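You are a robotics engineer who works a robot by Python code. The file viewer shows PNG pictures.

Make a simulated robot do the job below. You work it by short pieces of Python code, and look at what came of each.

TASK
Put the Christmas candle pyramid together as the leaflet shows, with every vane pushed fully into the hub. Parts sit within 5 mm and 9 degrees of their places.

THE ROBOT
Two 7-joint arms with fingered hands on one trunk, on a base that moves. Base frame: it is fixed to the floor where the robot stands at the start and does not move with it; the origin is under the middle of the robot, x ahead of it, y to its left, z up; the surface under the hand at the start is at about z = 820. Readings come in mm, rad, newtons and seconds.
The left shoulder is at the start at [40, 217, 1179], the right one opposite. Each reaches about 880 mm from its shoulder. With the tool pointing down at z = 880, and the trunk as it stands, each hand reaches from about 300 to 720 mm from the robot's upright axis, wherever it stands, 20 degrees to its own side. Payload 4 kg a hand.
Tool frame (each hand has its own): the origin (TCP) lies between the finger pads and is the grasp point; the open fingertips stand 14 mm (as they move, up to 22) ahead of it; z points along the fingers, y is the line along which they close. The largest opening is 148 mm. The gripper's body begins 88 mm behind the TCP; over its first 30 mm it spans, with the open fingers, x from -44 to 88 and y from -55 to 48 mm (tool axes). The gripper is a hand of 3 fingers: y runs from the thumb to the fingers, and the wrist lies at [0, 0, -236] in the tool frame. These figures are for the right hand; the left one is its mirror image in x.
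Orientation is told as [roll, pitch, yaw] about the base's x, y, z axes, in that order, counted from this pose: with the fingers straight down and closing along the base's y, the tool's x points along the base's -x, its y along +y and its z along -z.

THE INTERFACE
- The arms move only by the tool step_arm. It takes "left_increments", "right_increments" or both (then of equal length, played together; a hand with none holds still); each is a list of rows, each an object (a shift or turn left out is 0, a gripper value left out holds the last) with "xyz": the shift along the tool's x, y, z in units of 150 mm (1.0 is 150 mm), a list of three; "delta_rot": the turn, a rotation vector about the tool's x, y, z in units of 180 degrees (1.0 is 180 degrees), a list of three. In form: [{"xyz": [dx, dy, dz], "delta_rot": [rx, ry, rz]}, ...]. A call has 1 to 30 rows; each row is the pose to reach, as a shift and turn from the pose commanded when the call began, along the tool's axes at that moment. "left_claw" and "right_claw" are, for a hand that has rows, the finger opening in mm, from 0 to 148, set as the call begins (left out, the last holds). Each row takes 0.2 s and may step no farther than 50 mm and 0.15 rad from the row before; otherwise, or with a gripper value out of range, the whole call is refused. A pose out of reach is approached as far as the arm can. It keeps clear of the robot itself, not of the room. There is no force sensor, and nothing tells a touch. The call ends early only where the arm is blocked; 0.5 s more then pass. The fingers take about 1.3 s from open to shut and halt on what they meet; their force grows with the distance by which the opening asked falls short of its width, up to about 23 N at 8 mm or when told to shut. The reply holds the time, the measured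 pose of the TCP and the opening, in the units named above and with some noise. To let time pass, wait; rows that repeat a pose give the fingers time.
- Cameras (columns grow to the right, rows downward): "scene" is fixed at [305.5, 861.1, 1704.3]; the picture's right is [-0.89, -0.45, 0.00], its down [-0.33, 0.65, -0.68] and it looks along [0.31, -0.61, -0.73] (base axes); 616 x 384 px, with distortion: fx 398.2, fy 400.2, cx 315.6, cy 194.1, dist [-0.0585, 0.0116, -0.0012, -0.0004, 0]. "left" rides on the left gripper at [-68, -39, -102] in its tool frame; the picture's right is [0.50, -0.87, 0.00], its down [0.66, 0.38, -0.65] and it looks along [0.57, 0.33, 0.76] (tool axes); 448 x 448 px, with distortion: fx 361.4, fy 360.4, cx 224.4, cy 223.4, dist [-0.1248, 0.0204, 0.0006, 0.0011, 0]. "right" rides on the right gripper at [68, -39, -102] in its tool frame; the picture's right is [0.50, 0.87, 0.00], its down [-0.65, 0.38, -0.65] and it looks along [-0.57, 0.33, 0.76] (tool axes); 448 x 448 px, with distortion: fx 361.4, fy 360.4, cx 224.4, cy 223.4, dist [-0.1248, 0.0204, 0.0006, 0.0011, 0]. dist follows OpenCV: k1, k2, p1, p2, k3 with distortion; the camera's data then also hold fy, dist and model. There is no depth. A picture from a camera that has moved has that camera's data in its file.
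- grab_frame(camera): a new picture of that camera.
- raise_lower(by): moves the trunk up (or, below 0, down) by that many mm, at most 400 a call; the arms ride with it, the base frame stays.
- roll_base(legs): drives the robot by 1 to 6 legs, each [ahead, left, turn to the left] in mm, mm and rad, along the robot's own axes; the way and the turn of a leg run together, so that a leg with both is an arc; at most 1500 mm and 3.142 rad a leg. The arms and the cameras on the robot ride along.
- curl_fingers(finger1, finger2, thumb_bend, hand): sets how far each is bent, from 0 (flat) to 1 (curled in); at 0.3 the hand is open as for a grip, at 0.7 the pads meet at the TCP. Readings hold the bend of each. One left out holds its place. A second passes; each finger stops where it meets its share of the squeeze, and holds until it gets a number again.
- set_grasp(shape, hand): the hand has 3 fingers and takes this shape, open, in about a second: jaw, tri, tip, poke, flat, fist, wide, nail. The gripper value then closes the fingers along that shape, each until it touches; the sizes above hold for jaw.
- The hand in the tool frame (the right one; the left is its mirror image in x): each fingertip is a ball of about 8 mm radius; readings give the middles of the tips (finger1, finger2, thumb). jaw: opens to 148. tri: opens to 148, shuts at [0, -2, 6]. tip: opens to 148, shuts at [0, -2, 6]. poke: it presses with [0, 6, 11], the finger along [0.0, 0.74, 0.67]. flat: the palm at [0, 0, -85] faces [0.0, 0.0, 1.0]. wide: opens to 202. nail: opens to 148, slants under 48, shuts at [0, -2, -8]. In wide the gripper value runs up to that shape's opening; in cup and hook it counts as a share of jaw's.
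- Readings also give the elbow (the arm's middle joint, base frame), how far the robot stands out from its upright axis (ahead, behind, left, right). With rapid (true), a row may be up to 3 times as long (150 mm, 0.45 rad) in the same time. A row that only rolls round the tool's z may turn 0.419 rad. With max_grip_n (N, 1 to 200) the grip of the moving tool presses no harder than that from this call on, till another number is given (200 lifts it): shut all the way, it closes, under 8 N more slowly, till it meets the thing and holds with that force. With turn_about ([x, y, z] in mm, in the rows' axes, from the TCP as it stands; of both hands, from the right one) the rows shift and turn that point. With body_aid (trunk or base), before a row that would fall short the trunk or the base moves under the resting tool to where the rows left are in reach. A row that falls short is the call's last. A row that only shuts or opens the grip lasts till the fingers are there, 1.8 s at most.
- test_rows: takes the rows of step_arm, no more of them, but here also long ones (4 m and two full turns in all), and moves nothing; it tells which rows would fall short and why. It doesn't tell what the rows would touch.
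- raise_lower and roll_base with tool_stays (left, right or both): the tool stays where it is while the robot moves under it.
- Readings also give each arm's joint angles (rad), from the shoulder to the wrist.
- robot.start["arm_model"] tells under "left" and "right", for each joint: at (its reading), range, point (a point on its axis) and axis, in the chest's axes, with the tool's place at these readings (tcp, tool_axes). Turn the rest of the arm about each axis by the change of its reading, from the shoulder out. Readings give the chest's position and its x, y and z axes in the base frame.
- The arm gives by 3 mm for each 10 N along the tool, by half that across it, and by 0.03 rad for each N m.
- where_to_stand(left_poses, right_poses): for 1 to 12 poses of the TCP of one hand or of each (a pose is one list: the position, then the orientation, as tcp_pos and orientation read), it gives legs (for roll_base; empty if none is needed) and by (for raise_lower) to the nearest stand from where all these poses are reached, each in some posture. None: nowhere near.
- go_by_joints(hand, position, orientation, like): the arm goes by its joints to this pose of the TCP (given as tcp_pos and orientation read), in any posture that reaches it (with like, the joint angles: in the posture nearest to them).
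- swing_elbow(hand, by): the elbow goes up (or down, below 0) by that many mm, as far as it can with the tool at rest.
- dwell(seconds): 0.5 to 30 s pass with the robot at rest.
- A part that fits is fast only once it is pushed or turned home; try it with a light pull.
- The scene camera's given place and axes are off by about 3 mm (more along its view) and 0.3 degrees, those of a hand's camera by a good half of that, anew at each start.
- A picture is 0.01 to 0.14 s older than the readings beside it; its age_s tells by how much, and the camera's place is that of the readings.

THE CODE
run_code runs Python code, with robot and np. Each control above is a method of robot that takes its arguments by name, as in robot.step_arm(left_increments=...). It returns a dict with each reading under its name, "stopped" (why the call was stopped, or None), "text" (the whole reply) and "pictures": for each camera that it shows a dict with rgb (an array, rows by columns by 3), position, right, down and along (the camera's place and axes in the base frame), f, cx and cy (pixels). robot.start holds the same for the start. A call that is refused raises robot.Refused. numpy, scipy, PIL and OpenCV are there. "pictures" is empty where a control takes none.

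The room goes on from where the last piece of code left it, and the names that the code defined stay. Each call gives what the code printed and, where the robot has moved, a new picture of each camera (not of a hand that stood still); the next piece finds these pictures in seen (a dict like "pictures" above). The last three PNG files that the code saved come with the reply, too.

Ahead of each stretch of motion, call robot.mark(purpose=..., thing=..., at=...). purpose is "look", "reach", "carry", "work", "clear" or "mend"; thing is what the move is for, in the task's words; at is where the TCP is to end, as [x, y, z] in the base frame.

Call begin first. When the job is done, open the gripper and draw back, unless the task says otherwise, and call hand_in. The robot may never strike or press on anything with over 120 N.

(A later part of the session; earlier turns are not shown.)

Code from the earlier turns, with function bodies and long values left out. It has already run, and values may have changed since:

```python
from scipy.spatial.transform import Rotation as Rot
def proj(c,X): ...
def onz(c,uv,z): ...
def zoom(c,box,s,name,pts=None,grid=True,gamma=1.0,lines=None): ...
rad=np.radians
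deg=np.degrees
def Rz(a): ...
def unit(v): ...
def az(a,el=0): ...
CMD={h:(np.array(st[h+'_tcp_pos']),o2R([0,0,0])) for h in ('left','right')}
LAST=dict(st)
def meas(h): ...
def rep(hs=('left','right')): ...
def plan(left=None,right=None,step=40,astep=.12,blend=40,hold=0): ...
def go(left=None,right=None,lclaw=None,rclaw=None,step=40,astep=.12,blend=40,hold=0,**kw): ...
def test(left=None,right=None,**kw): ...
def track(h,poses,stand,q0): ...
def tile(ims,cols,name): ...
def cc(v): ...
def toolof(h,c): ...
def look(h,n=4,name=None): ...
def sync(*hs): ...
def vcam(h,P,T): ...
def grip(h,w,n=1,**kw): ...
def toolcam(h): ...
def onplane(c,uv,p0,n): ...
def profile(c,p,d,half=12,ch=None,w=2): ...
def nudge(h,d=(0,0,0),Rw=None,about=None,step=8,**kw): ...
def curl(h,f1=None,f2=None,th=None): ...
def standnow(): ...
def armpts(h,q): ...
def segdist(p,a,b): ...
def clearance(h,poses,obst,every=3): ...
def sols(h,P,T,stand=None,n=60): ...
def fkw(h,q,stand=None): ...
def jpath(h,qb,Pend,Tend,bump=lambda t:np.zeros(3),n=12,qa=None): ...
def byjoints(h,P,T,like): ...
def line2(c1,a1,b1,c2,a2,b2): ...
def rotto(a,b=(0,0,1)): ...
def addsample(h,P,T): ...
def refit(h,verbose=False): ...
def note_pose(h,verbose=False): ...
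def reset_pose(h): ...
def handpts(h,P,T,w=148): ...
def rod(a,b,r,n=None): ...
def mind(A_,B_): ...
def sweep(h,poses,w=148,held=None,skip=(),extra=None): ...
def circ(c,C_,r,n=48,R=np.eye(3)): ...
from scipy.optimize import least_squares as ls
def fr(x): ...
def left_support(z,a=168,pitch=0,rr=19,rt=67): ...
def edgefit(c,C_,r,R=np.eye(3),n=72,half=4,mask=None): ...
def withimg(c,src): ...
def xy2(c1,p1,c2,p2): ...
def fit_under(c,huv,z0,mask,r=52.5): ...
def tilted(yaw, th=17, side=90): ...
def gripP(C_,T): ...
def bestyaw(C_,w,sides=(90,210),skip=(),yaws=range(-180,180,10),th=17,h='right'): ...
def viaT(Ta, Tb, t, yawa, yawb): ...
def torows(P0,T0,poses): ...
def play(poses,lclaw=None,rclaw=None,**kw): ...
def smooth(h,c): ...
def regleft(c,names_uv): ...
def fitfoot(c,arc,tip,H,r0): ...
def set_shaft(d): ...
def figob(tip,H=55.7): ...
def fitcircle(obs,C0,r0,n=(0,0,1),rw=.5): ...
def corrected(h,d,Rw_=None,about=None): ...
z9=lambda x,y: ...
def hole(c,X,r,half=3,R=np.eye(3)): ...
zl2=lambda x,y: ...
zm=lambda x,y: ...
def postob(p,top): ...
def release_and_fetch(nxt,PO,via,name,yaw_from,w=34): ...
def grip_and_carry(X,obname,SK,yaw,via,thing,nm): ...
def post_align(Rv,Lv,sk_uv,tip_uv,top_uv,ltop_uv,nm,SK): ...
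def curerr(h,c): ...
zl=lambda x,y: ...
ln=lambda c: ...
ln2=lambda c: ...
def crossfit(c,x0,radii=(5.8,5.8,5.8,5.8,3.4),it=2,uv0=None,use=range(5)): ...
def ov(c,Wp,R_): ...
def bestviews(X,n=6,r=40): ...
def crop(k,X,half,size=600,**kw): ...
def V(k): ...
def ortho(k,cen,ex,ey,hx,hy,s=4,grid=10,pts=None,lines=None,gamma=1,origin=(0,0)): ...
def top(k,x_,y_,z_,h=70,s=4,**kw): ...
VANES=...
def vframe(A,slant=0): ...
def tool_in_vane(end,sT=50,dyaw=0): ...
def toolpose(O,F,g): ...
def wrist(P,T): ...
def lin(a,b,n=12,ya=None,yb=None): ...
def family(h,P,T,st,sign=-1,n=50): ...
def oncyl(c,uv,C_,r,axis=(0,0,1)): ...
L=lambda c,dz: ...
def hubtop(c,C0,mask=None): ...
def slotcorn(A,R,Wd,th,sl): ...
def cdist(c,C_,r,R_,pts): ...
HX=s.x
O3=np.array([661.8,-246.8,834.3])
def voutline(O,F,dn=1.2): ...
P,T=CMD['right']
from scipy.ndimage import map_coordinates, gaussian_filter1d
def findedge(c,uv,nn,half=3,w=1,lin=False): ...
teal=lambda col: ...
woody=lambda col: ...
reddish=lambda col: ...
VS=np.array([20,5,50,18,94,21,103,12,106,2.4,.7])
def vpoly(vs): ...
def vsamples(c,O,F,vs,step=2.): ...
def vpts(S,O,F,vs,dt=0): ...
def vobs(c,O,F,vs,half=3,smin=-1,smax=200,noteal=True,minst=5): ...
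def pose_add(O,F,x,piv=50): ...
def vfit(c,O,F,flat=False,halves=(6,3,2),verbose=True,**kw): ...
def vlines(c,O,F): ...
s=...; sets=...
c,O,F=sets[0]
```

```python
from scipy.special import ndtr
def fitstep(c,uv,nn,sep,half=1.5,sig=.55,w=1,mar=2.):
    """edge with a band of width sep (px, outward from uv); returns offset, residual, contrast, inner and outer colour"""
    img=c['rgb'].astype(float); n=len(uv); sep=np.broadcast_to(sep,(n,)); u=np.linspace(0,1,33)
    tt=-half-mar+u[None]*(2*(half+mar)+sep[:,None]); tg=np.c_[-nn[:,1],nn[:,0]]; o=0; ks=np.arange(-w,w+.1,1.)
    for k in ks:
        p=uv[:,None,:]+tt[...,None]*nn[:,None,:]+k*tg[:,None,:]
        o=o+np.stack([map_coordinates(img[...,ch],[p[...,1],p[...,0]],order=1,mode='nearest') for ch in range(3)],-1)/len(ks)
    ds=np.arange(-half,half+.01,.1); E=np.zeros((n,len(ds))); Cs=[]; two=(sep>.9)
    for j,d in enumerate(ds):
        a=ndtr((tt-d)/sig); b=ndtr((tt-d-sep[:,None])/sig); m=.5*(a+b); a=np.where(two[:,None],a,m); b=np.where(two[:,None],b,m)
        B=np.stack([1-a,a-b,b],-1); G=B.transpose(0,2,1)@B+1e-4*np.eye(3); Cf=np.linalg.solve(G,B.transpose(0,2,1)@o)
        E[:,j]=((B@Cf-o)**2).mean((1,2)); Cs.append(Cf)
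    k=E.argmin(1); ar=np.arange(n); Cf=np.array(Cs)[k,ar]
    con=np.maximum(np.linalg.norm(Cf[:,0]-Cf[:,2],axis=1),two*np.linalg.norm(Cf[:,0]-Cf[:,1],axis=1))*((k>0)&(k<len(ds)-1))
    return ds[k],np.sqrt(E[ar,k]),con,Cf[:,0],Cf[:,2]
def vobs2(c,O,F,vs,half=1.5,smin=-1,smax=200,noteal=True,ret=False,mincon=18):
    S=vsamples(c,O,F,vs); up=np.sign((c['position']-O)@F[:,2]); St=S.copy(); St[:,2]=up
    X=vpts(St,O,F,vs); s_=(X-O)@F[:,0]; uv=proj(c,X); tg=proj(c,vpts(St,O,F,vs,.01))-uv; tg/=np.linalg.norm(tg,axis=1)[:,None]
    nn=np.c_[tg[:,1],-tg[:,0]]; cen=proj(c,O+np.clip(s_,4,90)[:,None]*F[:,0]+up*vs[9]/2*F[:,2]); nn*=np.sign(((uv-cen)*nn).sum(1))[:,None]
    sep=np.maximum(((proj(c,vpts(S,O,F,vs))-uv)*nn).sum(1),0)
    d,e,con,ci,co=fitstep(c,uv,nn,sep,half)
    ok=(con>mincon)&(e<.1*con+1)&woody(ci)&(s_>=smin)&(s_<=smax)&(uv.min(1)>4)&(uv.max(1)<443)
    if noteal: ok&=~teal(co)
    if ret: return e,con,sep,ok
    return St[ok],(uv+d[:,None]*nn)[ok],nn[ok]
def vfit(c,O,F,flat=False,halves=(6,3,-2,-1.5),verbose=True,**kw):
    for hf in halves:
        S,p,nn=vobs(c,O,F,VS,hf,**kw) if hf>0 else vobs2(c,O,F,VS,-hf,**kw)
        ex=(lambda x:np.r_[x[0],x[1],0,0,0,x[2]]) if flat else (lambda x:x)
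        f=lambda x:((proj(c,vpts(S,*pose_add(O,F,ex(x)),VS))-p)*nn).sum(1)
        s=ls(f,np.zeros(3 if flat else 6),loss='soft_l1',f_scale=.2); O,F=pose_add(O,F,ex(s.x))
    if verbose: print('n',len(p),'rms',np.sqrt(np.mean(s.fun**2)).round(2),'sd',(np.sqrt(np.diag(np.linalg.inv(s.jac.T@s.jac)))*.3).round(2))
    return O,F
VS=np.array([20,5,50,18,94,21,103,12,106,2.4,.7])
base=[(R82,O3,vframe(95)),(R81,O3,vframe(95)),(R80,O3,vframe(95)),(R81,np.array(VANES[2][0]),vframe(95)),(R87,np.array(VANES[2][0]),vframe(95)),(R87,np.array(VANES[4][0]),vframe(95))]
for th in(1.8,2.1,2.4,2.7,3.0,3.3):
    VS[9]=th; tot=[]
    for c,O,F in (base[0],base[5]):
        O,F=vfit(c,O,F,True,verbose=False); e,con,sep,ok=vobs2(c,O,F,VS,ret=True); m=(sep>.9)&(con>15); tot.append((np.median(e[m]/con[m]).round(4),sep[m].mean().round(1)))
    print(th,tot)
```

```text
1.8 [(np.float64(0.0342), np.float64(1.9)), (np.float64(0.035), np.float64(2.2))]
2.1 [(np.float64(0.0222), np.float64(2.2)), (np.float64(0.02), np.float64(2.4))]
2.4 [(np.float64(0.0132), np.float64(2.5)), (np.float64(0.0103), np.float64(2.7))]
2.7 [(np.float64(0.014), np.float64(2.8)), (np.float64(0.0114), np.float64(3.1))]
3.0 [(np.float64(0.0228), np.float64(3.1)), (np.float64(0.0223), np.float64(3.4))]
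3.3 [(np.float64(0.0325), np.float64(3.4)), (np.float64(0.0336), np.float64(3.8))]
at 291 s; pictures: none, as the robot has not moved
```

```python
VS[9]=2.5
sets=[(c,*vfit(c,O,F,True)) for c,O,F in base[:5]]
for it in range(3):
    ob=[vobs2(c,O,F,VS) for c,O,F in sets]
    def f(x):
        r=[((proj(c,vpts(S,*pose_add(O,F,[x[9+4*k],x[10+4*k],x[12+4*k],0,0,x[11+4*k]]),np.r_[x[:9],2.5,.7]))-p)*nn).sum(1) for k,((c,O,F),(S,p,nn)) in enumerate(zip(sets,ob))]
        return np.r_[np.concatenate(r),np.array([O[2]-834.3 for c,O,F in sets]+x[12::4])/2]
    s=ls(f,np.r_[VS[:9],np.zeros(4*len(sets))],loss='soft_l1',f_scale=.2); VS[:9]=s.x[:9]; x=s.x
    sets=[(c,*pose_add(O,F,[x[9+4*k],x[10+4*k],x[12+4*k],0,0,x[11+4*k]])) for k,(c,O,F) in enumerate(sets)]
print(VS,np.sqrt(np.mean(s.fun**2)),[O.round(1) for c,O,F in sets])
def intool(c,O,F): return c['T'].T@(O-c['P']),c['T'].T@F
def vreport(c,O,F):
    o,f=intool(c,O,F); n=-f[:,2]; print('tip in tool',o.round(2),'axis az',deg(np.arctan2(f[1,0],f[0,0])).round(2),'pitch(tip down +)',deg(np.arcsin(-f[2,0])).round(2),'roll',deg(np.arcsin(-f[2,1])).round(2))
def vinit(c,tip,end,z):
    a,b=onz(c,tip,z),onz(c,end,z); return a-[0,0,1.25],vframe(deg(np.arctan2(b[1]-a[1],b[0]-a[0])))
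for c in (R82,): vreport(c,*vfit(c,*sets[0][1:]))
O,F=vfit(R86,*vinit(R86,(93,251),(325,153),835.5)); vreport(R86,O,F)
O,F=vfit(R87,*vinit(R87,(92,254),(325,154),864.5)); vreport(R87,O,F)
VH=intool(R87,O,F)
zoom(R87,(70,100,340,280),6,'a.png',lines=vlines(R87,O,F))
```

```text
n 130 rms 0.2 sd [0.03 0.02 0.03]
n 91 rms 0.34 sd [0.04 0.04 0.08]
n 81 rms 0.36 sd [0.06 0.07 0.13]
n 91 rms 0.23 sd [0.06 0.02 0.03]
n 91 rms 0.21 sd [0.07 0.02 0.03]
[ 20.14   4.98  50.44  18.12  94.72  21.13 103.89  12.04 106.89   2.5    0.7 ] 0.11236357732416208 [array([ 661.9, -247.9,  833.7]), array([ 661.9, -247.8,  834.3]), array([ 661.9, -247.8,  834.3]), array([ 609.7, -252.4,  834.2]), array([ 609.8, -253. ,  835.3])]
n 120 rms 0.5 sd [0.04 0.08 0.13 0.22 0.17 0.12]
tip in tool [-50.77 -28.97   7.04] axis az 30.44 pitch(tip down +) -0.29 roll -0.04
n 96 rms 0.36 sd [0.05 0.14 0.19 0.35 0.24 0.18]
tip in tool [-60.58 -34.84   8.15] axis az 32.49 pitch(tip down +) -0.1 roll 1.0
n 112 rms 0.18 sd [0.04 0.12 0.17 0.23 0.18 0.13]
tip in tool [-60.56 -34.9    6.12] axis az 32.78 pitch(tip down +) -1.68 roll 1.39
at 291 s; pictures: a.png
```

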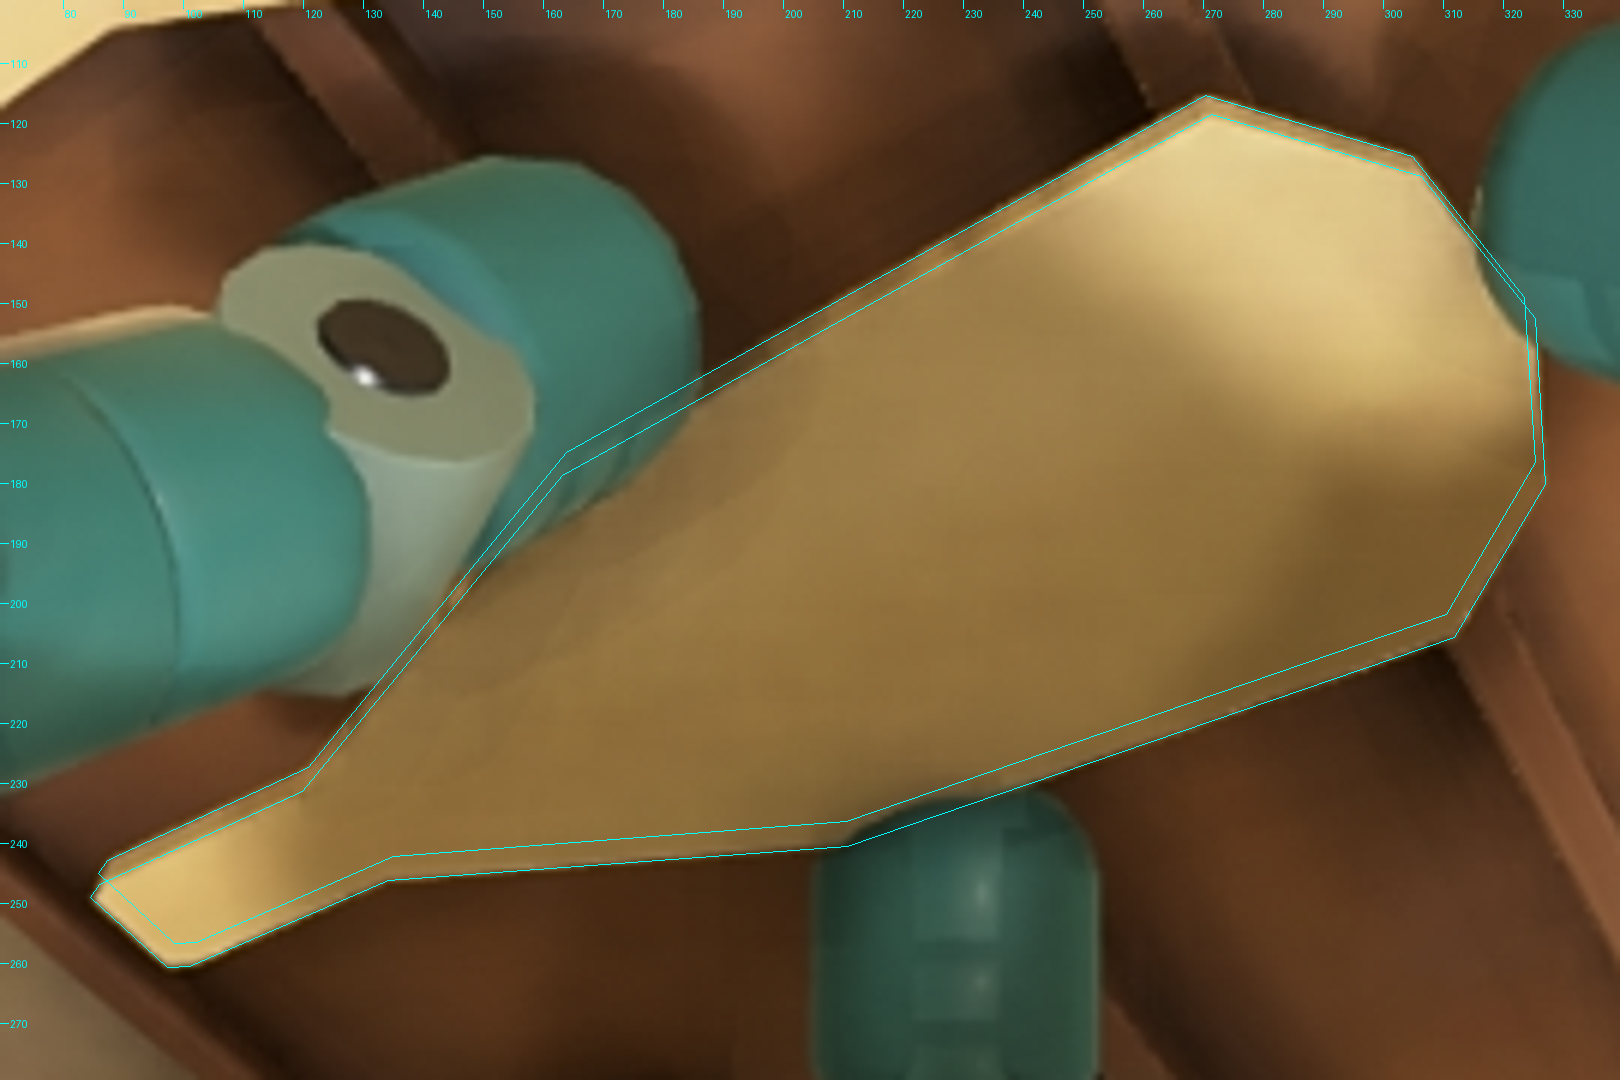

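```python
from scipy.spatial import ConvexHull
HS=np.array([32.2,11.2,-13.0,2.07,10.9,3.3,34.5])  # R,ztop,zbot,chamfer,slot width,slot thickness,slant
def hpts(S,C_,Rh,hs,dt=0):
    R,zt,zb,ch,Wd,th,sl=hs; out=np.zeros((len(S),3)); k=S[:,0].astype(int)
    rr=np.array([R-ch,R,R,R-ch]); zz=np.array([zt,zt-ch,zb+ch,zb])
    m=k<4; a=rad(S[m,1]+dt*100); out[m]=np.c_[rr[k[m]]*np.cos(a),rr[k[m]]*np.sin(a),zz[k[m]]]
    m=k==4; a=rad(S[m,1]); out[m]=np.c_[R*np.cos(a),R*np.sin(a),zb+ch+(S[m,2]+dt)*(zt-zb-2*ch)]
    cor=np.array([(1,1),(1,-1),(-1,-1),(-1,1),(1,1)])*[Wd/2,th/2]
    m=k>=10; e=k[m]-10; t=(S[m,2]+dt)[:,None]; p=cor[e]*(1-t)+cor[e+1]*t; cs_,sn=np.cos(rad(sl)),np.sin(rad(sl))
    y_=p[:,0]*cs_-p[:,1]*sn; z_=p[:,0]*sn+p[:,1]*cs_; x_=np.sqrt(R*R-y_*y_); a=rad(S[m,1])
    out[m]=np.c_[x_*np.cos(a)-y_*np.sin(a),x_*np.sin(a)+y_*np.cos(a),z_]
    return C_+out@Rh.T
def hobs(c,C_,Rh,hs,half=3,slots=range(6),fine=True):
    cam=Rh.T@(c['position']-C_); R,zt,zb,ch=hs[:4]; S=[];kind=[]
    for a in np.arange(0,360,4.):
        u=az(a); v=lambda r,z:unit(cam-(u*r+[0,0,z]))
        nrm=[np.array([0,0,1.]),unit(u+[0,0,1]),u,unit(u+[0,0,-1]),np.array([0,0,-1.])]
        for k,(r_,z_) in enumerate([(R-ch,zt),(R,zt-ch),(R,zb+ch),(R-ch,zb)]):
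            f1,f2=nrm[k]@v(r_,z_),nrm[k+1]@v(r_,z_)
            if f1*f2<0 and max(f1,f2)>.25: S.append((k,a,0)); kind.append(0)
            elif min(f1,f2)>.3 and np.linalg.norm(cam)<220 and k==0: S.append((k,a,0)); kind.append(1)
    a0=deg(np.arctan2(cam[1],cam[0])); dd=np.hypot(*cam[:2])
    if dd>R+15:
        for sg in(-1,1):
            for t in np.arange(.1,.91,.1): S.append((4,a0+sg*deg(np.arccos(R/dd)),t)); kind.append(0)
    for j in slots:
        u=az(60*j)
        if u@unit(cam-u*R)>.25:
            for e in range(4):
                for t in([.5] if e%2==0 else np.arange(.15,.86,.1)): S.append((10+e,60*j,t)); kind.append(2)
    S=np.array(S); kind=np.array(kind); uv=proj(c,hpts(S,C_,Rh,hs)); tg=proj(c,hpts(S,C_,Rh,hs,.01))-uv; tg/=np.linalg.norm(tg,axis=1)[:,None]
    nn=np.c_[tg[:,1],-tg[:,0]]; cen=np.where((kind==2)[:,None],proj(c,C_+np.array([az(a)*R for a in S[:,1]])@Rh.T),proj(c,C_+Rh@[0,0,0]))
    nn*=np.sign(((uv-cen)*nn).sum(1))[:,None]
    if fine:
        d,e,con,ci,co=fitstep(c,uv,nn,0,half,mar=1.3,w=1); ok=(con>12)&(e<.12*con+1)
    else:
        d,st,ci,co=findedge(c,uv,nn,half); ok=st>4
    ok&=np.where(kind==2,reddish(co)&(ci.sum(1)<.8*co.sum(1)),np.where(kind==1,reddish(ci)&reddish(co),(ci[:,0]>ci[:,1]*1.25)&~teal(co)))
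    ok&=(uv.min(1)>4)&(uv.max(1)<443)
    return S[ok],(uv+d[:,None]*nn)[ok],nn[ok]
def hadd(C_,Rh,x): return C_+np.array(x[:3]),Rot.from_rotvec(rad(np.array(x[3:6]))).as_matrix()@Rh
def hfit(c,C_,Rh,halves=(7,4,2.5,-1.5,-1),verbose=True,tiltw=.3,**kw):
    for hf in halves:
        S,p,nn=hobs(c,C_,Rh,HS,abs(hf),fine=hf<0,**kw)
        f=lambda x:np.r_[((proj(c,hpts(S,*hadd(C_,Rh,x),HS))-p)*nn).sum(1),hadd(C_,Rh,x)[1][:2,2]*57*tiltw,x[5]*.02,x[:3]*.02]
        s=ls(f,np.zeros(6),loss='soft_l1',f_scale=.25); C_,Rh=hadd(C_,Rh,s.x)
    if verbose: print('hub',C_.round(2),'az',deg(np.arctan2(Rh[1,0],Rh[0,0])).round(1)%360,'tilt',deg(Rh[:2,2]).round(1),'n',len(p),(S[:,0]>=10).sum(),'rms',np.sqrt(np.mean(s.fun**2)).round(2))
    return C_,Rh
def hlines(c,C_,Rh):
    R,zt,zb,ch=HS[:4]; L=[circ(c,C_+Rh@[0,0,z],r,72,Rh) for r,z in((R-ch,zt),(R,zb+ch))]
    for j in range(6):
        u=Rh@az(60*j)
        if u@unit(c['position']-C_-u*R)>.05: L.append(proj(c,hpts(np.array([(10+e%4,60*j,0) for e in range(5)]),C_,Rh,HS)))
    return L
hsets=[(R76,HX[:3],Rz(272)),(L76,HX[:3]+[.1,1.4,.6],Rz(272)),(R79,np.array([606.5,291.5,1045]),Rz(276)),(L79,np.array([605.5,292.8,1045]),Rz(276)),(R72,np.array([921.4,-231.4,838.5]),Rz(271)),(R74,R74['P']+[.2,2.2,-7.5],Rz(271))]
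hsets=[(c,*hfit(c,C_,Rh)) for c,C_,Rh in hsets]
for it in range(3):
    ob=[hobs(c,C_,Rh,HS,1.2) for c,C_,Rh in hsets]
    def f(x):
        hs=np.r_[HS[0],x[:6]]
        return np.r_[np.concatenate([((proj(c,hpts(S,*hadd(C_,Rh,x[6+6*k:12+6*k]),hs))-p)*nn).sum(1) for k,((c,C_,Rh),(S,p,nn)) in enumerate(zip(hsets,ob))]),x[6:]*.02]
    s=ls(f,np.r_[HS[1:],np.zeros(6*len(hsets))],loss='soft_l1',f_scale=.25); HS[1:]=s.x[:6]; hsets=[(c,*hadd(C_,Rh,s.x[6+6*k:12+6*k])) for k,(c,C_,Rh) in enumerate(hsets)]
print(HS,np.sqrt(np.mean(s.fun**2)))
hsets=[(c,*hfit(c,C_,Rh,(-1,),tiltw=.05)) for c,C_,Rh in hsets]
tile([zoom(R76,(130,85,330,285),4,None,lines=hlines(*hsets[0]),pts=ob[0][1][::3]),zoom(L79,(135,90,235,190),8,None,lines=hlines(*hsets[3]),pts=ob[3][1][::3])],2,'a.png')
```

```text
hub [ 604.84  291.93 1076.37] az 271.7 tilt [-0.1 -0.1] n 96 18 rms 0.23
hub [ 614.07  296.77 1077.44] az 274.4 tilt [-0.1 -1.8] n 42 20 rms 0.28
hub [ 601.67  271.62 1087.86] az 315.2 tilt [ 0.2 -0.6] n 23 0 rms 0.37
hub [ 613.97  294.48 1042.32] az 273.7 tilt [ 4.  -1.1] n 90 34 rms 0.35
hub [ 921.56 -232.13  838.59] az 269.5 tilt [-0.2 -0.4] n 128 18 rms 0.21
hub [ 918.97 -228.32  863.22] az 272.1 tilt [ 0.1 -0.5] n 104 18 rms 0.2
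[ 32.2   11.44 -13.     1.94  11.03   3.58  36.57] 0.24234390058413363
hub [ 604.89  292.16 1075.82] az 272.0 tilt [ 0.1 -0. ] n 98 18 rms 0.19
hub [ 614.73  295.97 1077.33] az 272.0 tilt [-0.1 -2.3] n 38 19 rms 0.25
hub [ 600.67  267.59 1097.  ] az 297.3 tilt [-0.4 -1.1] n 9 0 rms 0.34
hub [ 614.23  294.54 1041.77] az 273.7 tilt [ 5.  -0.9] n 94 34 rms 0.29
hub [ 921.6  -231.97  838.16] az 269.6 tilt [-0.1 -0.2] n 128 18 rms 0.21
hub [ 919.01 -228.12  862.75] az 272.4 tilt [ 0.2 -0.4] n 103 18 rms 0.16
at 291 s; pictures: a.png
```

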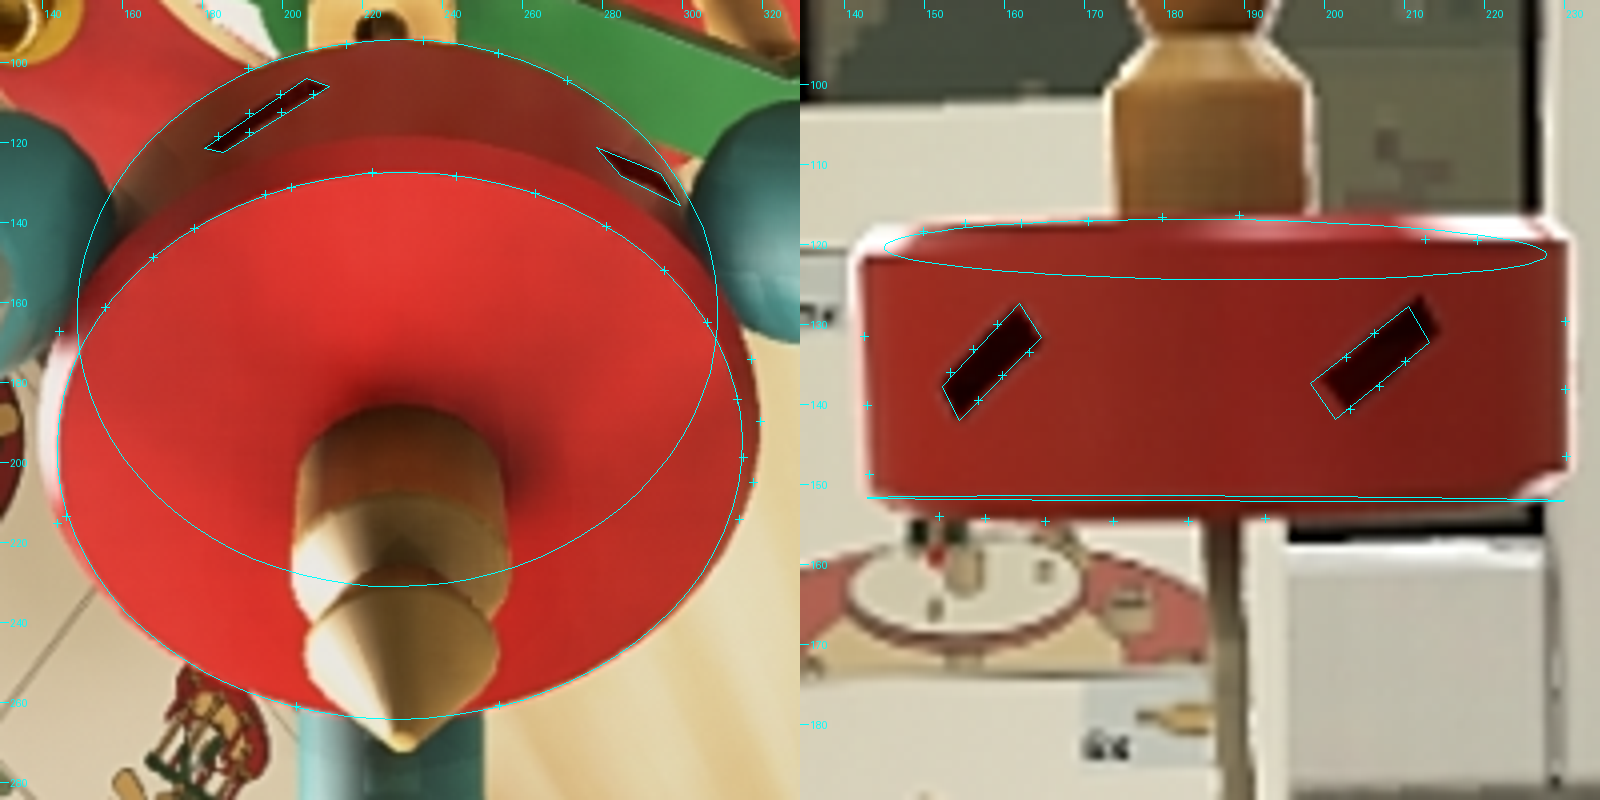

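```python
_hobs=hobs
def hobs(c,C_,Rh,hs,half=3,slots=range(6),fine=True,only=None):
    S,p,nn=_hobs(c,C_,Rh,hs,half,slots,fine)
    far=np.linalg.norm(c['position']-C_)>225 and abs(c['position'][2]-C_[2])<70
    if far:
        d=(S[:,1]+deg(np.arctan2(Rh[1,0],Rh[0,0]))-deg(np.arctan2(*(c['position']-C_)[[1,0]]))+180)%360-180
        m=(S[:,0]>=10)|((S[:,0]==3)&(np.abs(d)<55))|((S[:,0]==0)&(d>-45)&(d<10)); S,p,nn=S[m],p[m],nn[m]
    return S,p,nn
def hfit(c,C_,Rh,halves=(5,3,-1.5,-1),verbose=True,tiltw=.3,pw=.3,**kw):
    C0=C_.copy()
    for hf in halves:
        S,p,nn=hobs(c,C_,Rh,HS,abs(hf),fine=hf<0,**kw); k=1 if hf<0 else 4
        f=lambda x:np.r_[((proj(c,hpts(S,*hadd(C_,Rh,x),HS))-p)*nn).sum(1)/.3,hadd(C_,Rh,x)[1][:2,2]*57*tiltw*k,x[5]*.05*k,(C_+x[:3]-C0)*pw*k]
        s=ls(f,np.zeros(6),loss=lambda z:robust(z,len(S))); C_,Rh=hadd(C_,Rh,s.x)
    if verbose: print('hub',C_.round(2),'az',deg(np.arctan2(Rh[1,0],Rh[0,0])).round(1)%360,'tilt',deg(Rh[:2,2]).round(1),'n',len(p),(S[:,0]>=10).sum(),'rms',np.sqrt(np.mean((s.fun[:len(S)]*.3)**2)).round(2))
    return C_,Rh
def robust(z,n):
    t=1+z; r=np.array([2*(t**.5-1),t**-.5,-.5*t**-1.5]); r[0,n:]=z[n:]; r[1,n:]=1; r[2,n:]=0; return r
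HS=np.array([32.2,11.4,-13.0,2.0,10.9,3.4,35])
hsets=[(R76,HX[:3],Rz(272)),(L76,HX[:3]+[.1,1.4,.6],Rz(272)),(R79,onz(R79,(230,122.5),1056)-[0,0,11.4],Rz(276)),(L79,np.array([605.5,292.8,1045]),Rz(276)),(R72,np.array([921.4,-231.4,838.5]),Rz(271)),(R74,R74['P']+[.2,2.2,-7.5],Rz(271))]
print(hsets[2][1])
hsets=[(c,*hfit(c,C_,Rh,pw=1 if c in(L76,L79) else .2)) if 0 else (c,*hfit(c,C_,Rh,pw=1 if k in(1,3) else .2)) for k,(c,C_,Rh) in enumerate(hsets)]
for it in range(3):
    ob=[hobs(c,C_,Rh,HS,1.2) for c,C_,Rh in hsets]
    def f(x):
        hs=np.r_[HS[0],x[:6]]
        return np.r_[np.concatenate([((proj(c,hpts(S,*hadd(C_,Rh,x[6+6*k:12+6*k]),hs))-p)*nn).sum(1) for k,((c,C_,Rh),(S,p,nn)) in enumerate(zip(hsets,ob))]),x[6:]*.05,x[[12,24]]*2,x[[15,16,27,28]]*.5]
    s=ls(f,np.r_[HS[1:],np.zeros(6*len(hsets))],loss='soft_l1',f_scale=.25); HS[1:]=s.x[:6]; hsets=[(c,*hadd(C_,Rh,s.x[6+6*k:12+6*k])) for k,(c,C_,Rh) in enumerate(hsets)]
print(HS,np.sqrt(np.mean(s.fun**2)))
hsets=[(c,*hfit(c,C_,Rh,(-1,),tiltw=.2,pw=1 if k in(1,3) else .2)) for k,(c,C_,Rh) in enumerate(hsets)]
tile([zoom(R79,(150,40,310,200),5,None,lines=hlines(*hsets[2]),pts=ob[2][1][::3]),zoom(L79,(135,90,235,190),8,None,lines=hlines(*hsets[3]),pts=ob[3][1][::3])],2,'a.png')
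```

```text
[ 606.61  291.76 1044.6 ]
hub [ 604.87  292.09 1075.94] az 271.8 tilt [-0.  -0.1] n 97 18 rms 0.19
hub [ 605.21  293.32 1076.63] az 271.1 tilt [-0.1  0.1] n 29 22 rms 0.19
hub [ 606.96  292.82 1046.71] az 287.1 tilt [0.3 0.6] n 57 0 rms 0.18
hub [ 606.68  292.5  1045.29] az 273.6 tilt [-1.   0.3] n 54 36 rms 0.13
hub [ 921.58 -232.03  838.29] az 269.5 tilt [-0.2 -0.3] n 128 18 rms 0.21
hub [ 919.   -228.18  862.89] az 272.3 tilt [ 0.1 -0.6] n 105 18 rms 0.2
[ 32.2   11.12 -12.85   1.98  10.94   3.46  35.29] 0.18882621900910365
hub [ 604.85  291.94 1076.32] az 271.8 tilt [0.1 0.2] n 98 18 rms 0.17
hub [ 605.27  293.11 1077.23] az 270.9 tilt [-1.  -0.1] n 29 22 rms 0.11
hub [ 606.86  292.67 1047.36] az 298.4 tilt [0.5 0.5] n 97 0 rms 0.15
hub [ 607.18  292.75 1045.  ] az 273.7 tilt [-0.7  0.3] n 69 36 rms 0.11
hub [ 921.56 -232.11  838.53] az 269.6 tilt [-0.  -0.1] n 128 18 rms 0.21
hub [ 918.97 -228.3   863.13] az 272.3 tilt [ 0.2 -0.2] n 104 18 rms 0.14
at 291 s; pictures: a.png
```

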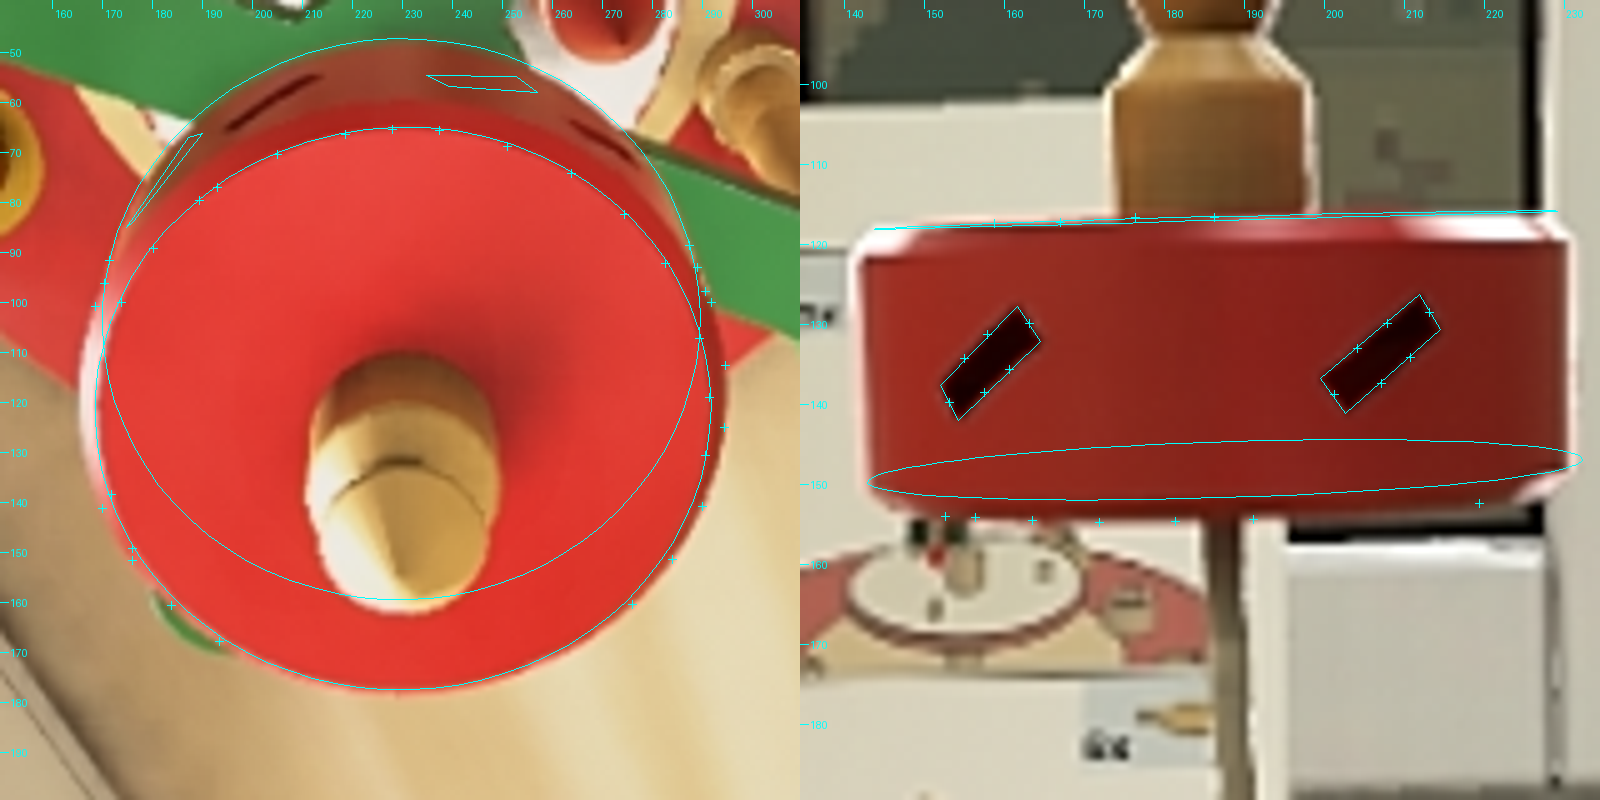

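```python
HS=np.array([32.2,11.15,-12.85,2.0,10.95,3.47,35.1])
HC,HR=np.array([606.5,292.6,1045.]),Rz(273.7)
def slotframe(C_,Rh,j=0): F=Rh@vframe(60*j,35); return C_+F[:,0]*HS[0],F
def toolfor(O,F,vh): T=F@vh[1].T; return O-T@vh[0],T
def vheld(vh): 
    o,f=vh; return np.array([[*(o+f@[s_,w_,0]),4] for s_,w_ in[(2,0),(10,0),(20,0),(35,8),(35,-8),(50,14),(50,-14),(72,16),(72,-16),(94,17),(94,-17),(103,0)]])
def carrypath(vh,gap=8,yaw0=-55,j=0):
    M,F=slotframe(HC,HR,j); Pe,Te=toolfor(M+F[:,0]*gap,F,vh); P,T=CMD['right']
    yaw1=deg(np.arctan2(F[1,0],F[0,0]))%360-150
    Pv=Pe+F[:,0]*55+[0,0,4]; W=[]
    for t,zt in((.33,.5),(.66,.88)):
        p=P+(Pv-P)*t; p[2]=P[2]+(Pv[2]-P[2])*zt; W.append((p,viaT(T,Te,t,yaw0,yaw1)))
    return W+[(Pv,Te),(Pe,Te,14)]
W=carrypath(VH); ps=plan(right=W,blend=50)['right']
LH=handpts('left',*CMD['left'],[148,148,116])
sweep('right',ps,[71,44,36],held=vheld(VH),extra={'LH':LH}); print(W[-1][0])
r=test(right=W,blend=50)
o=track('right',ps,standnow(),LAST['right_joint angles']); print(o[-1],fkw('right',o[-1][0])[2])
```

```text
closest [('hub', (np.float64(3.0), 32)), ('shaft', (np.float64(31.8), 32)), ('LH', (np.float64(59.6), 32)), ('pa', (np.float64(63.8), 32)), ('cross', (np.float64(64.4), 32))] of 33
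[ 611.94  182.92 1053.7 ]
33 rows: every row is in reach
right fingertips at the last pose, as now bent (base frame): [[618.0, 140.0, 1051.0], [592.0, 194.0, 1032.0], [632.0, 198.0, 1061.0]]
(array([ 1.35,  0.57, -1.45,  2.08,  2.09, -2.72, -0.45]), np.float64(0.051348718178324614), np.float64(3.580324689635618e-05)) [ 640.74  -47.23 1229.3 ]
at 291 s; pictures: scene
```

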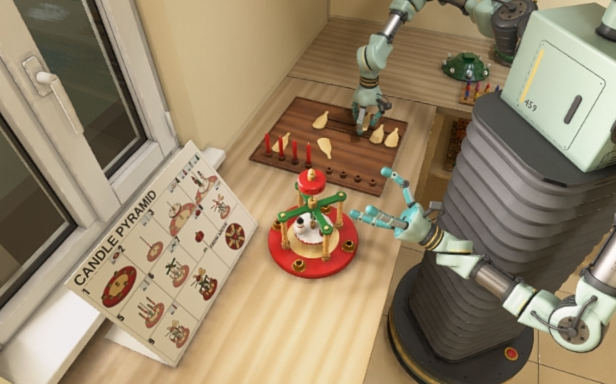

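```python
robot.mark(purpose='carry',thing='vane',at=W[-1][0].tolist())
go(right=W,blend=50)
look('right',4,'R88'); look('left',4,'L88'); note_pose('right',True); rep(('right',))
def vworld(c,vh): return c['P']+c['T']@vh[0],c['T']@vh[1]
O,F=vworld(R88,VH)
tile([zoom(R88,(0,80,360,440),2,None,lines=vlines(R88,O,F)+hlines(R88,HC,HR)),zoom(L88,(130,30,370,270),3,None)],2,'a.png')
```

```text
right cam-cmd [0.94 1.78 0.39] [ 0.1   0.07 -0.15] read-cmd [0.26 0.88 1.  ]
right tcp [ 612.2  183.8 1054.7] err [0.09 0.6  0.81] rot err [ 0.11 -0.01 -0.07] w 45.2 q [1.525, 0.583, -1.655, 2.108, 1.96, -2.419, -0.574]
t 298.5 base [112.7, -26.7, 0.798] chest [116.9, -25.3, 1292.8]
at 299 s; pictures: scene, right, a.png
```

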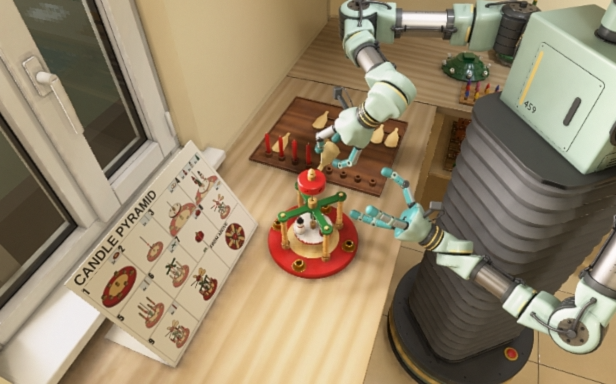

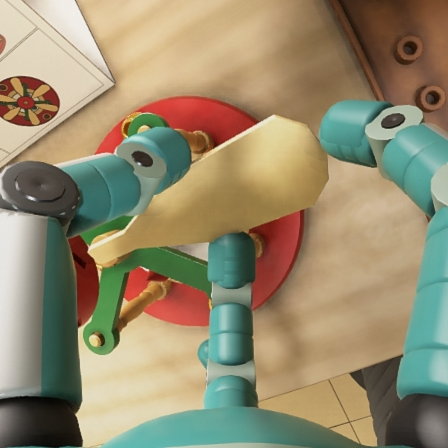

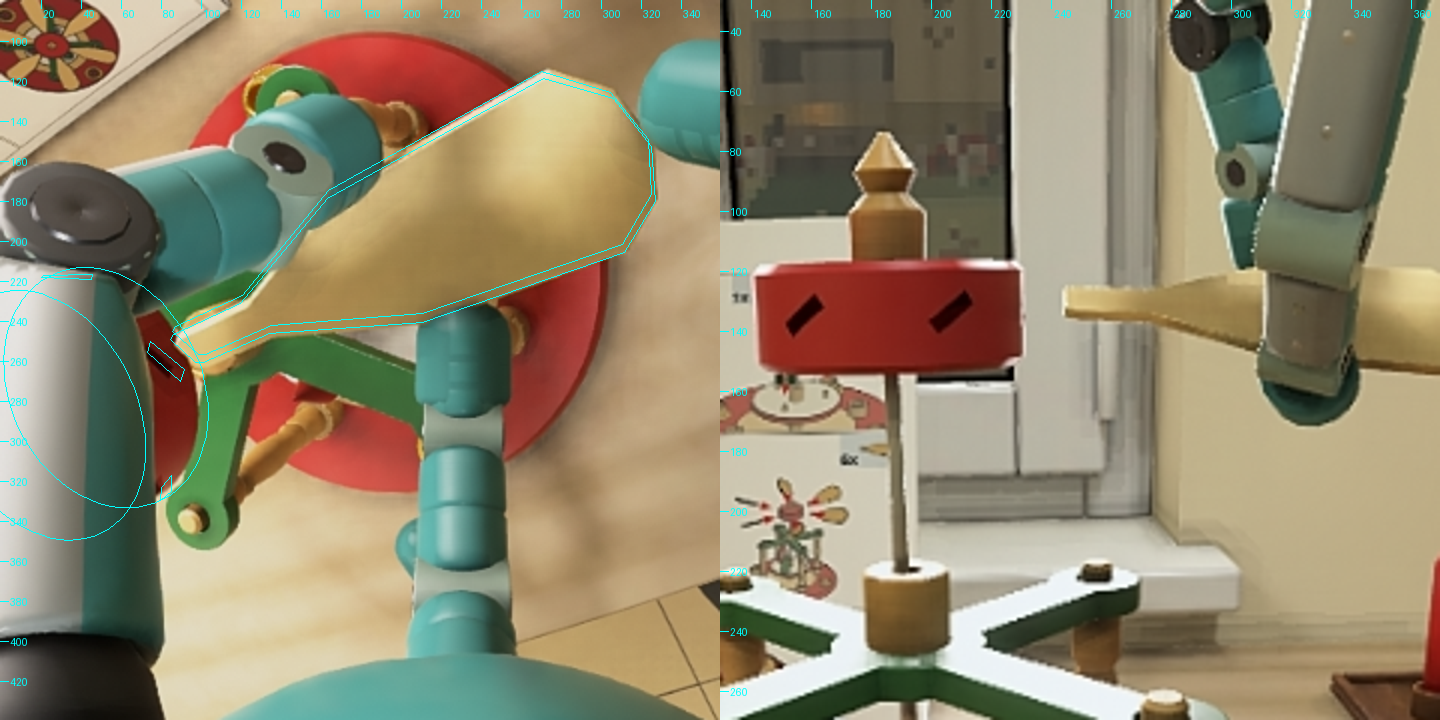

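```python
def shifted(c,d): c=dict(c); c['position']=c['position']-d; return c
def joint(cR,cL,C_,Rh,O,F,dl=np.zeros(3),halves=(5,3,-2,-1.2,-1.2),slots=range(6),j=0,smin=-1,verbose=True,hw=1.,vprior=None):
    C0,Rh0,O0,F0=C_.copy(),Rh.copy(),O.copy(),F.copy(); dl=np.array(dl,float)
    for hf in halves:
        cl_=shifted(cL,dl); vo=(lambda c:vobs(c,O,F,VS,hf,smin=smin)) if hf>0 else (lambda c:vobs2(c,O,F,VS,-hf,smin=smin))
        ob=[vo(cR),vo(cl_),hobs(cR,C_,Rh,HS,min(abs(hf),3.5),slots,hf<0),hobs(cl_,C_,Rh,HS,min(abs(hf),3.5),slots,hf<0)]; k=1 if hf<0 else 3
        n=sum(len(o[0]) for o in ob)
        def f(x):
            Cn,Rn=hadd(C_,Rh,x[:6]); On,Fn=pose_add(O,F,x[6:12]); d=dl+x[12:15]; r=[]
            for i,(S,p,nn) in enumerate(ob):
                if len(S)==0: continue
                X=vpts(S,On,Fn,VS) if i<2 else hpts(S,Cn,Rn,HS)
                sg=np.where((i<2)&((X-On)@Fn[:,0]>25),.5,.3) if i<2 else np.where(S[:,0]>=10,.25,.5)
                r.append(((proj(cL,X+d) if i%2 else proj(cR,X))-p)*nn); r[-1]=r[-1].sum(1)/sg
            return np.r_[np.concatenate(r),(Cn-C0)/2*k,deg(Rot.from_matrix(Rn@Rh0.T).as_rotvec())/[1.5,1.5,5]*k,(On-O0)/4*k,deg(Rot.from_matrix(Fn@F0.T).as_rotvec())/3*k,d/1.5*k]
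        s=ls(f,np.zeros(15),loss=lambda z:robust(z,n)); C_,Rh=hadd(C_,Rh,s.x[:6]); O,F=pose_add(O,F,s.x[6:12]); dl=dl+s.x[12:15]
    def rel(x):
        M,Fs=slotframe(*hadd(C_,Rh,x[:6]),j); On,Fn=pose_add(O,F,x[6:12]); return np.r_[Fs.T@(On-M),deg(Rot.from_matrix(Fs.T@Fn).as_rotvec())]
    e=rel(np.zeros(15)); J=np.array([(rel(v*.01)-e)/.01 for v in np.eye(15)]).T; sd=np.sqrt(np.diag(J@np.linalg.inv(s.jac.T@s.jac)@J.T))
    if verbose:
        i0=np.cumsum([0]+[len(o[0]) for o in ob])
        print('n',[len(o[0]) for o in ob],'slot pts',[(o[0][:,0]>=10).sum() for o in ob[2:]],'rms',[np.sqrt(np.mean(s.fun[a:b]**2)).round(2) if b>a else None for a,b in zip(i0[:-1],i0[1:])],'dl',dl.round(1))
        print('hub',C_.round(1),'az',deg(np.arctan2(Rh[1,0],Rh[0,0])).round(1)%360,'tilt',deg(Rh[:2,2]).round(1))
        print('tip in slot [gap,wide,thin]',e[:3].round(2),'+-',sd[:3].round(2),'[roll,pitch,yaw]',e[3:].round(1),'+-',sd[3:].round(1)); vreport(cR,O,F)
    return dict(C=C_,Rh=Rh,O=O,F=F,dl=dl,e=e,ob=ob,cR=cR,cL=cL)
def jshow(J,name='a.png',j=0):
    cR,cl_=J['cR'],shifted(J['cL'],J['dl']); M,Fs=slotframe(J['C'],J['Rh'],j); u=proj(cR,M).astype(int); w=proj(cl_,M).astype(int)
    bR=(u[0]-28,u[1]-40,u[0]+47,u[1]+25); bL=(w[0]-38,w[1]-28,w[0]+52,w[1]+26)
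    tile([zoom(cR,bR,10,None,gamma=.75),zoom(cR,bR,10,None,gamma=.75,lines=vlines(cR,J['O'],J['F'])+hlines(cR,J['C'],J['Rh'])),zoom(cl_,bL,10,None),zoom(cl_,bL,10,None,lines=vlines(cl_,J['O'],J['F'])+hlines(cl_,J['C'],J['Rh']))],2,name)
O,F=vfit(R88,*vworld(R88,VH),halves=(4,3,-2,-1.5)); vreport(R88,O,F)
J=joint(R88,L88,HC,HR,O,F); jshow(J)
```

```text
n 100 rms 0.28 sd [0.05 0.12 0.19 0.27 0.23 0.15]
tip in tool [-60.18 -33.84   4.4 ] axis az 33.21 pitch(tip down +) -4.2 roll -0.43
n [100, 89, 32, 69] slot pts [np.int64(12), np.int64(36)] rms [np.float64(0.61), np.float64(0.65), np.float64(0.58), np.float64(0.27)] dl [ 0.1 -2.  -0. ]
hub [ 607.4  295.  1045.4] az 274.5 tilt [-0.3  0.2]
tip in slot [gap,wide,thin] [ 9.42 -0.97  1.89] +- [0.23 0.19 0.27] [roll,pitch,yaw] [-2.2  2.4 -1.5] +- [0.6 0.2 0.3]
tip in tool [-60.18 -33.85   4.4 ] axis az 33.28 pitch(tip down +) -4.29 roll -0.52
at 299 s; pictures: a.png
```

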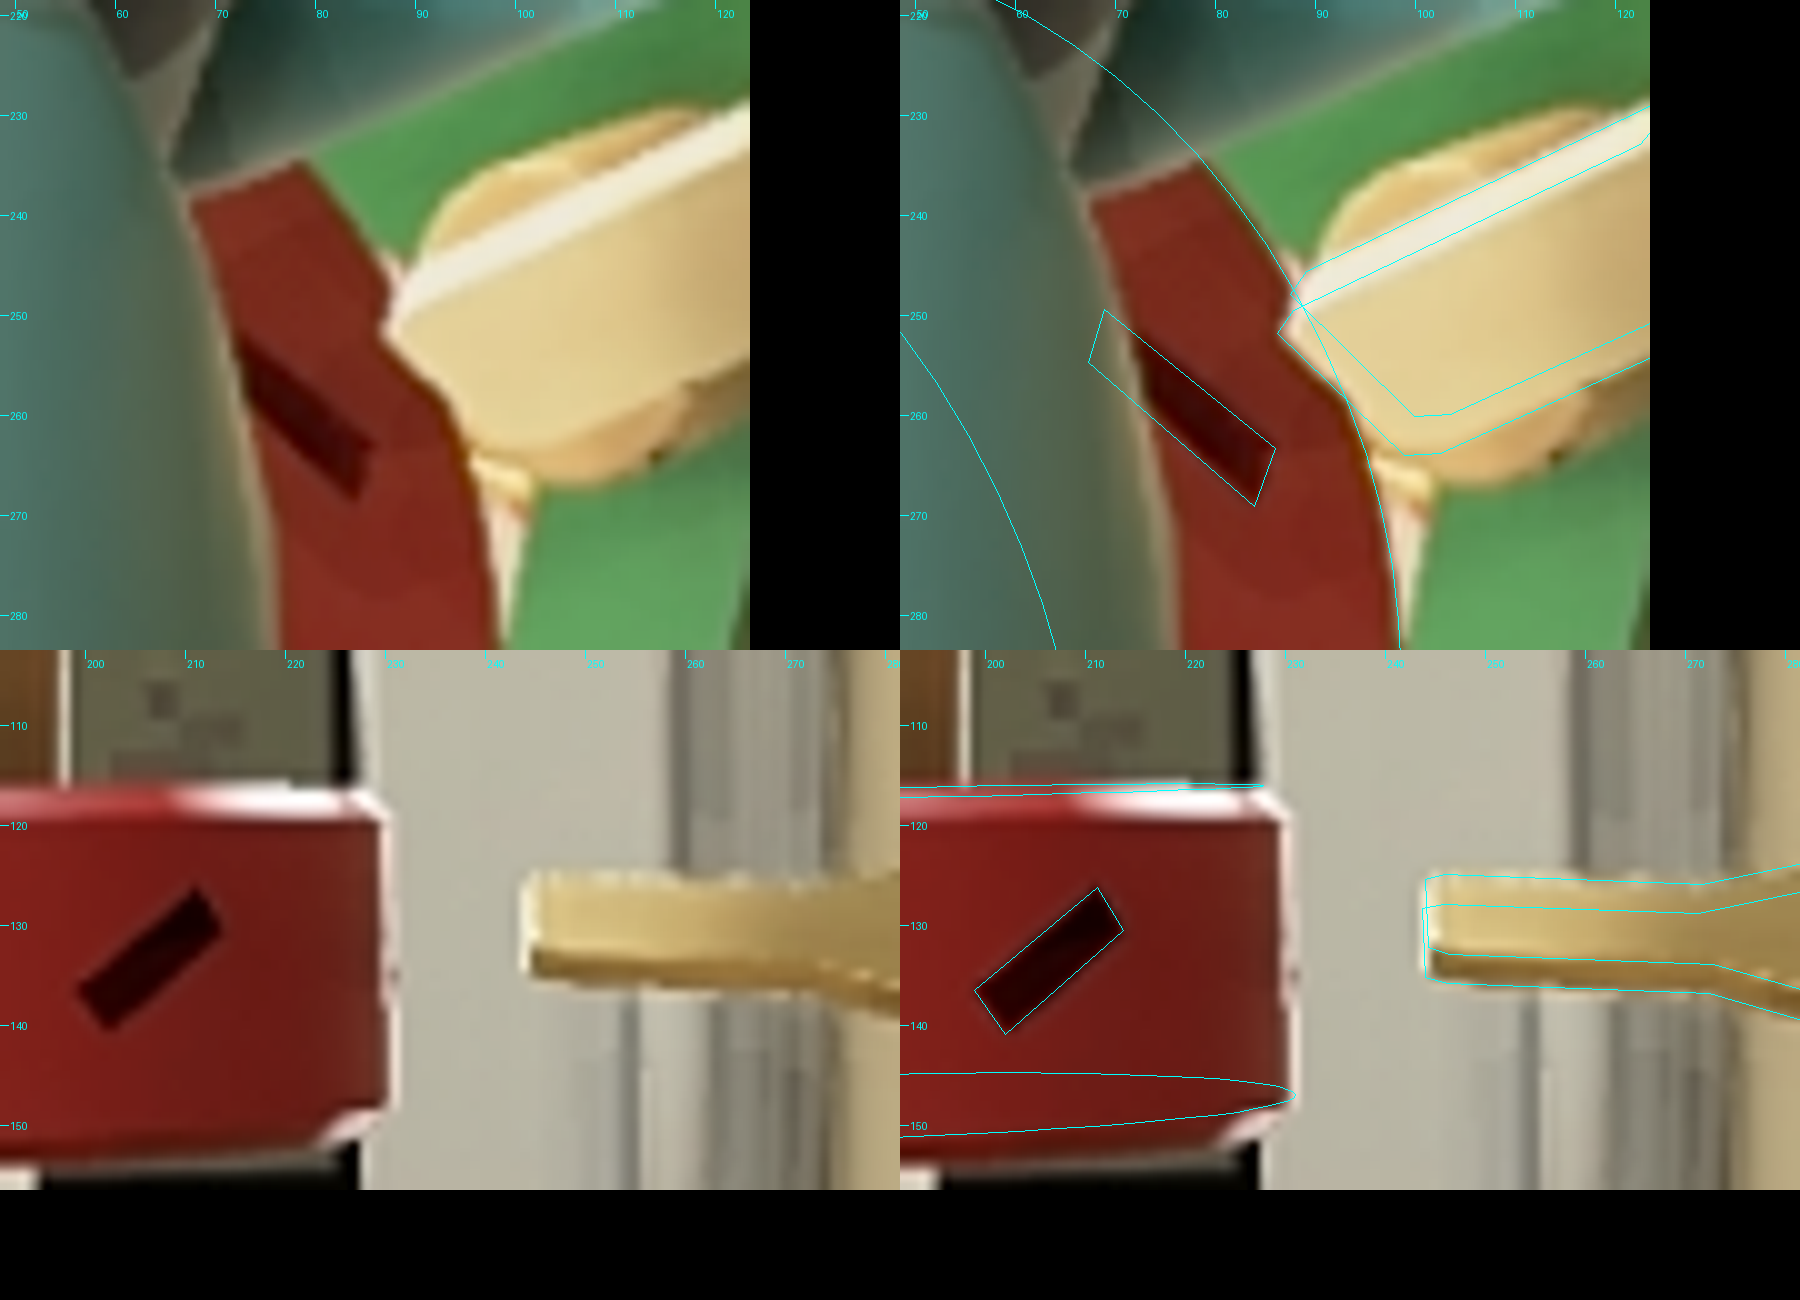

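```python
def target(J,gap,j=0,wide=0,thin=0,kr=1.,kt=1.):
    M,Fs=slotframe(J['C'],J['Rh'],j); e=J['e']
    Od=M+Fs@[gap,wide+(1-kt)*e[1],thin+(1-kt)*e[2]]; Rw=Rot.from_rotvec(Rot.from_matrix(Fs@J['F'].T).as_rotvec()*kr).as_matrix()
    P,T=CMD['right']; Pa=J['cR']['P']; Pn=Od+Rw@(Pa-J['O'])
    return P+(Pn-Pa),Rw@T,Fs
def remeasure(J,tag,Pold,Told,j=0,**kw):
    cR=look('right',3,'R%s'%tag); cL=look('left',3,'L%s'%tag)
    O,F=vworld(cR,intool(J['cR'],J['O'],J['F']))
    Jn=joint(cR,cL,J['C'],J['Rh'],O,F,J['dl'],j=j,**kw); print('t',LAST['time']); return Jn
P0,T0=CMD['right']; P1,T1,Fs=target(J,2.8); er=curerr('right',R88); print(P1-P0,er)
P1=P1+.4*er
robot.mark(purpose='carry',thing='vane',at=P1.tolist())
go(right=[(P1,T1,3)],astep=.03)
J=remeasure(J,89,P0,T0); jshow(J)
```

```text
[0.82 7.15 2.26] [0.43 1.05 0.51]
n [98, 85, 30, 68] slot pts [np.int64(12), np.int64(36)] rms [np.float64(0.44), np.float64(0.7), np.float64(0.29), np.float64(0.35)] dl [ 1.2 -0.1 -1.2]
hub [ 606.6  294.3 1046.8] az 274.2 tilt [0.  0.2]
tip in slot [gap,wide,thin] [ 3.53 -0.1  -0.5 ] +- [0.19 0.16 0.22] [roll,pitch,yaw] [0.4 0.2 0.4] +- [0.5 0.2 0.2]
tip in tool [-60.2  -33.82   4.51] axis az 33.25 pitch(tip down +) -4.23 roll -0.62
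t 299.9
at 300 s; pictures: scene, right, a.png
```

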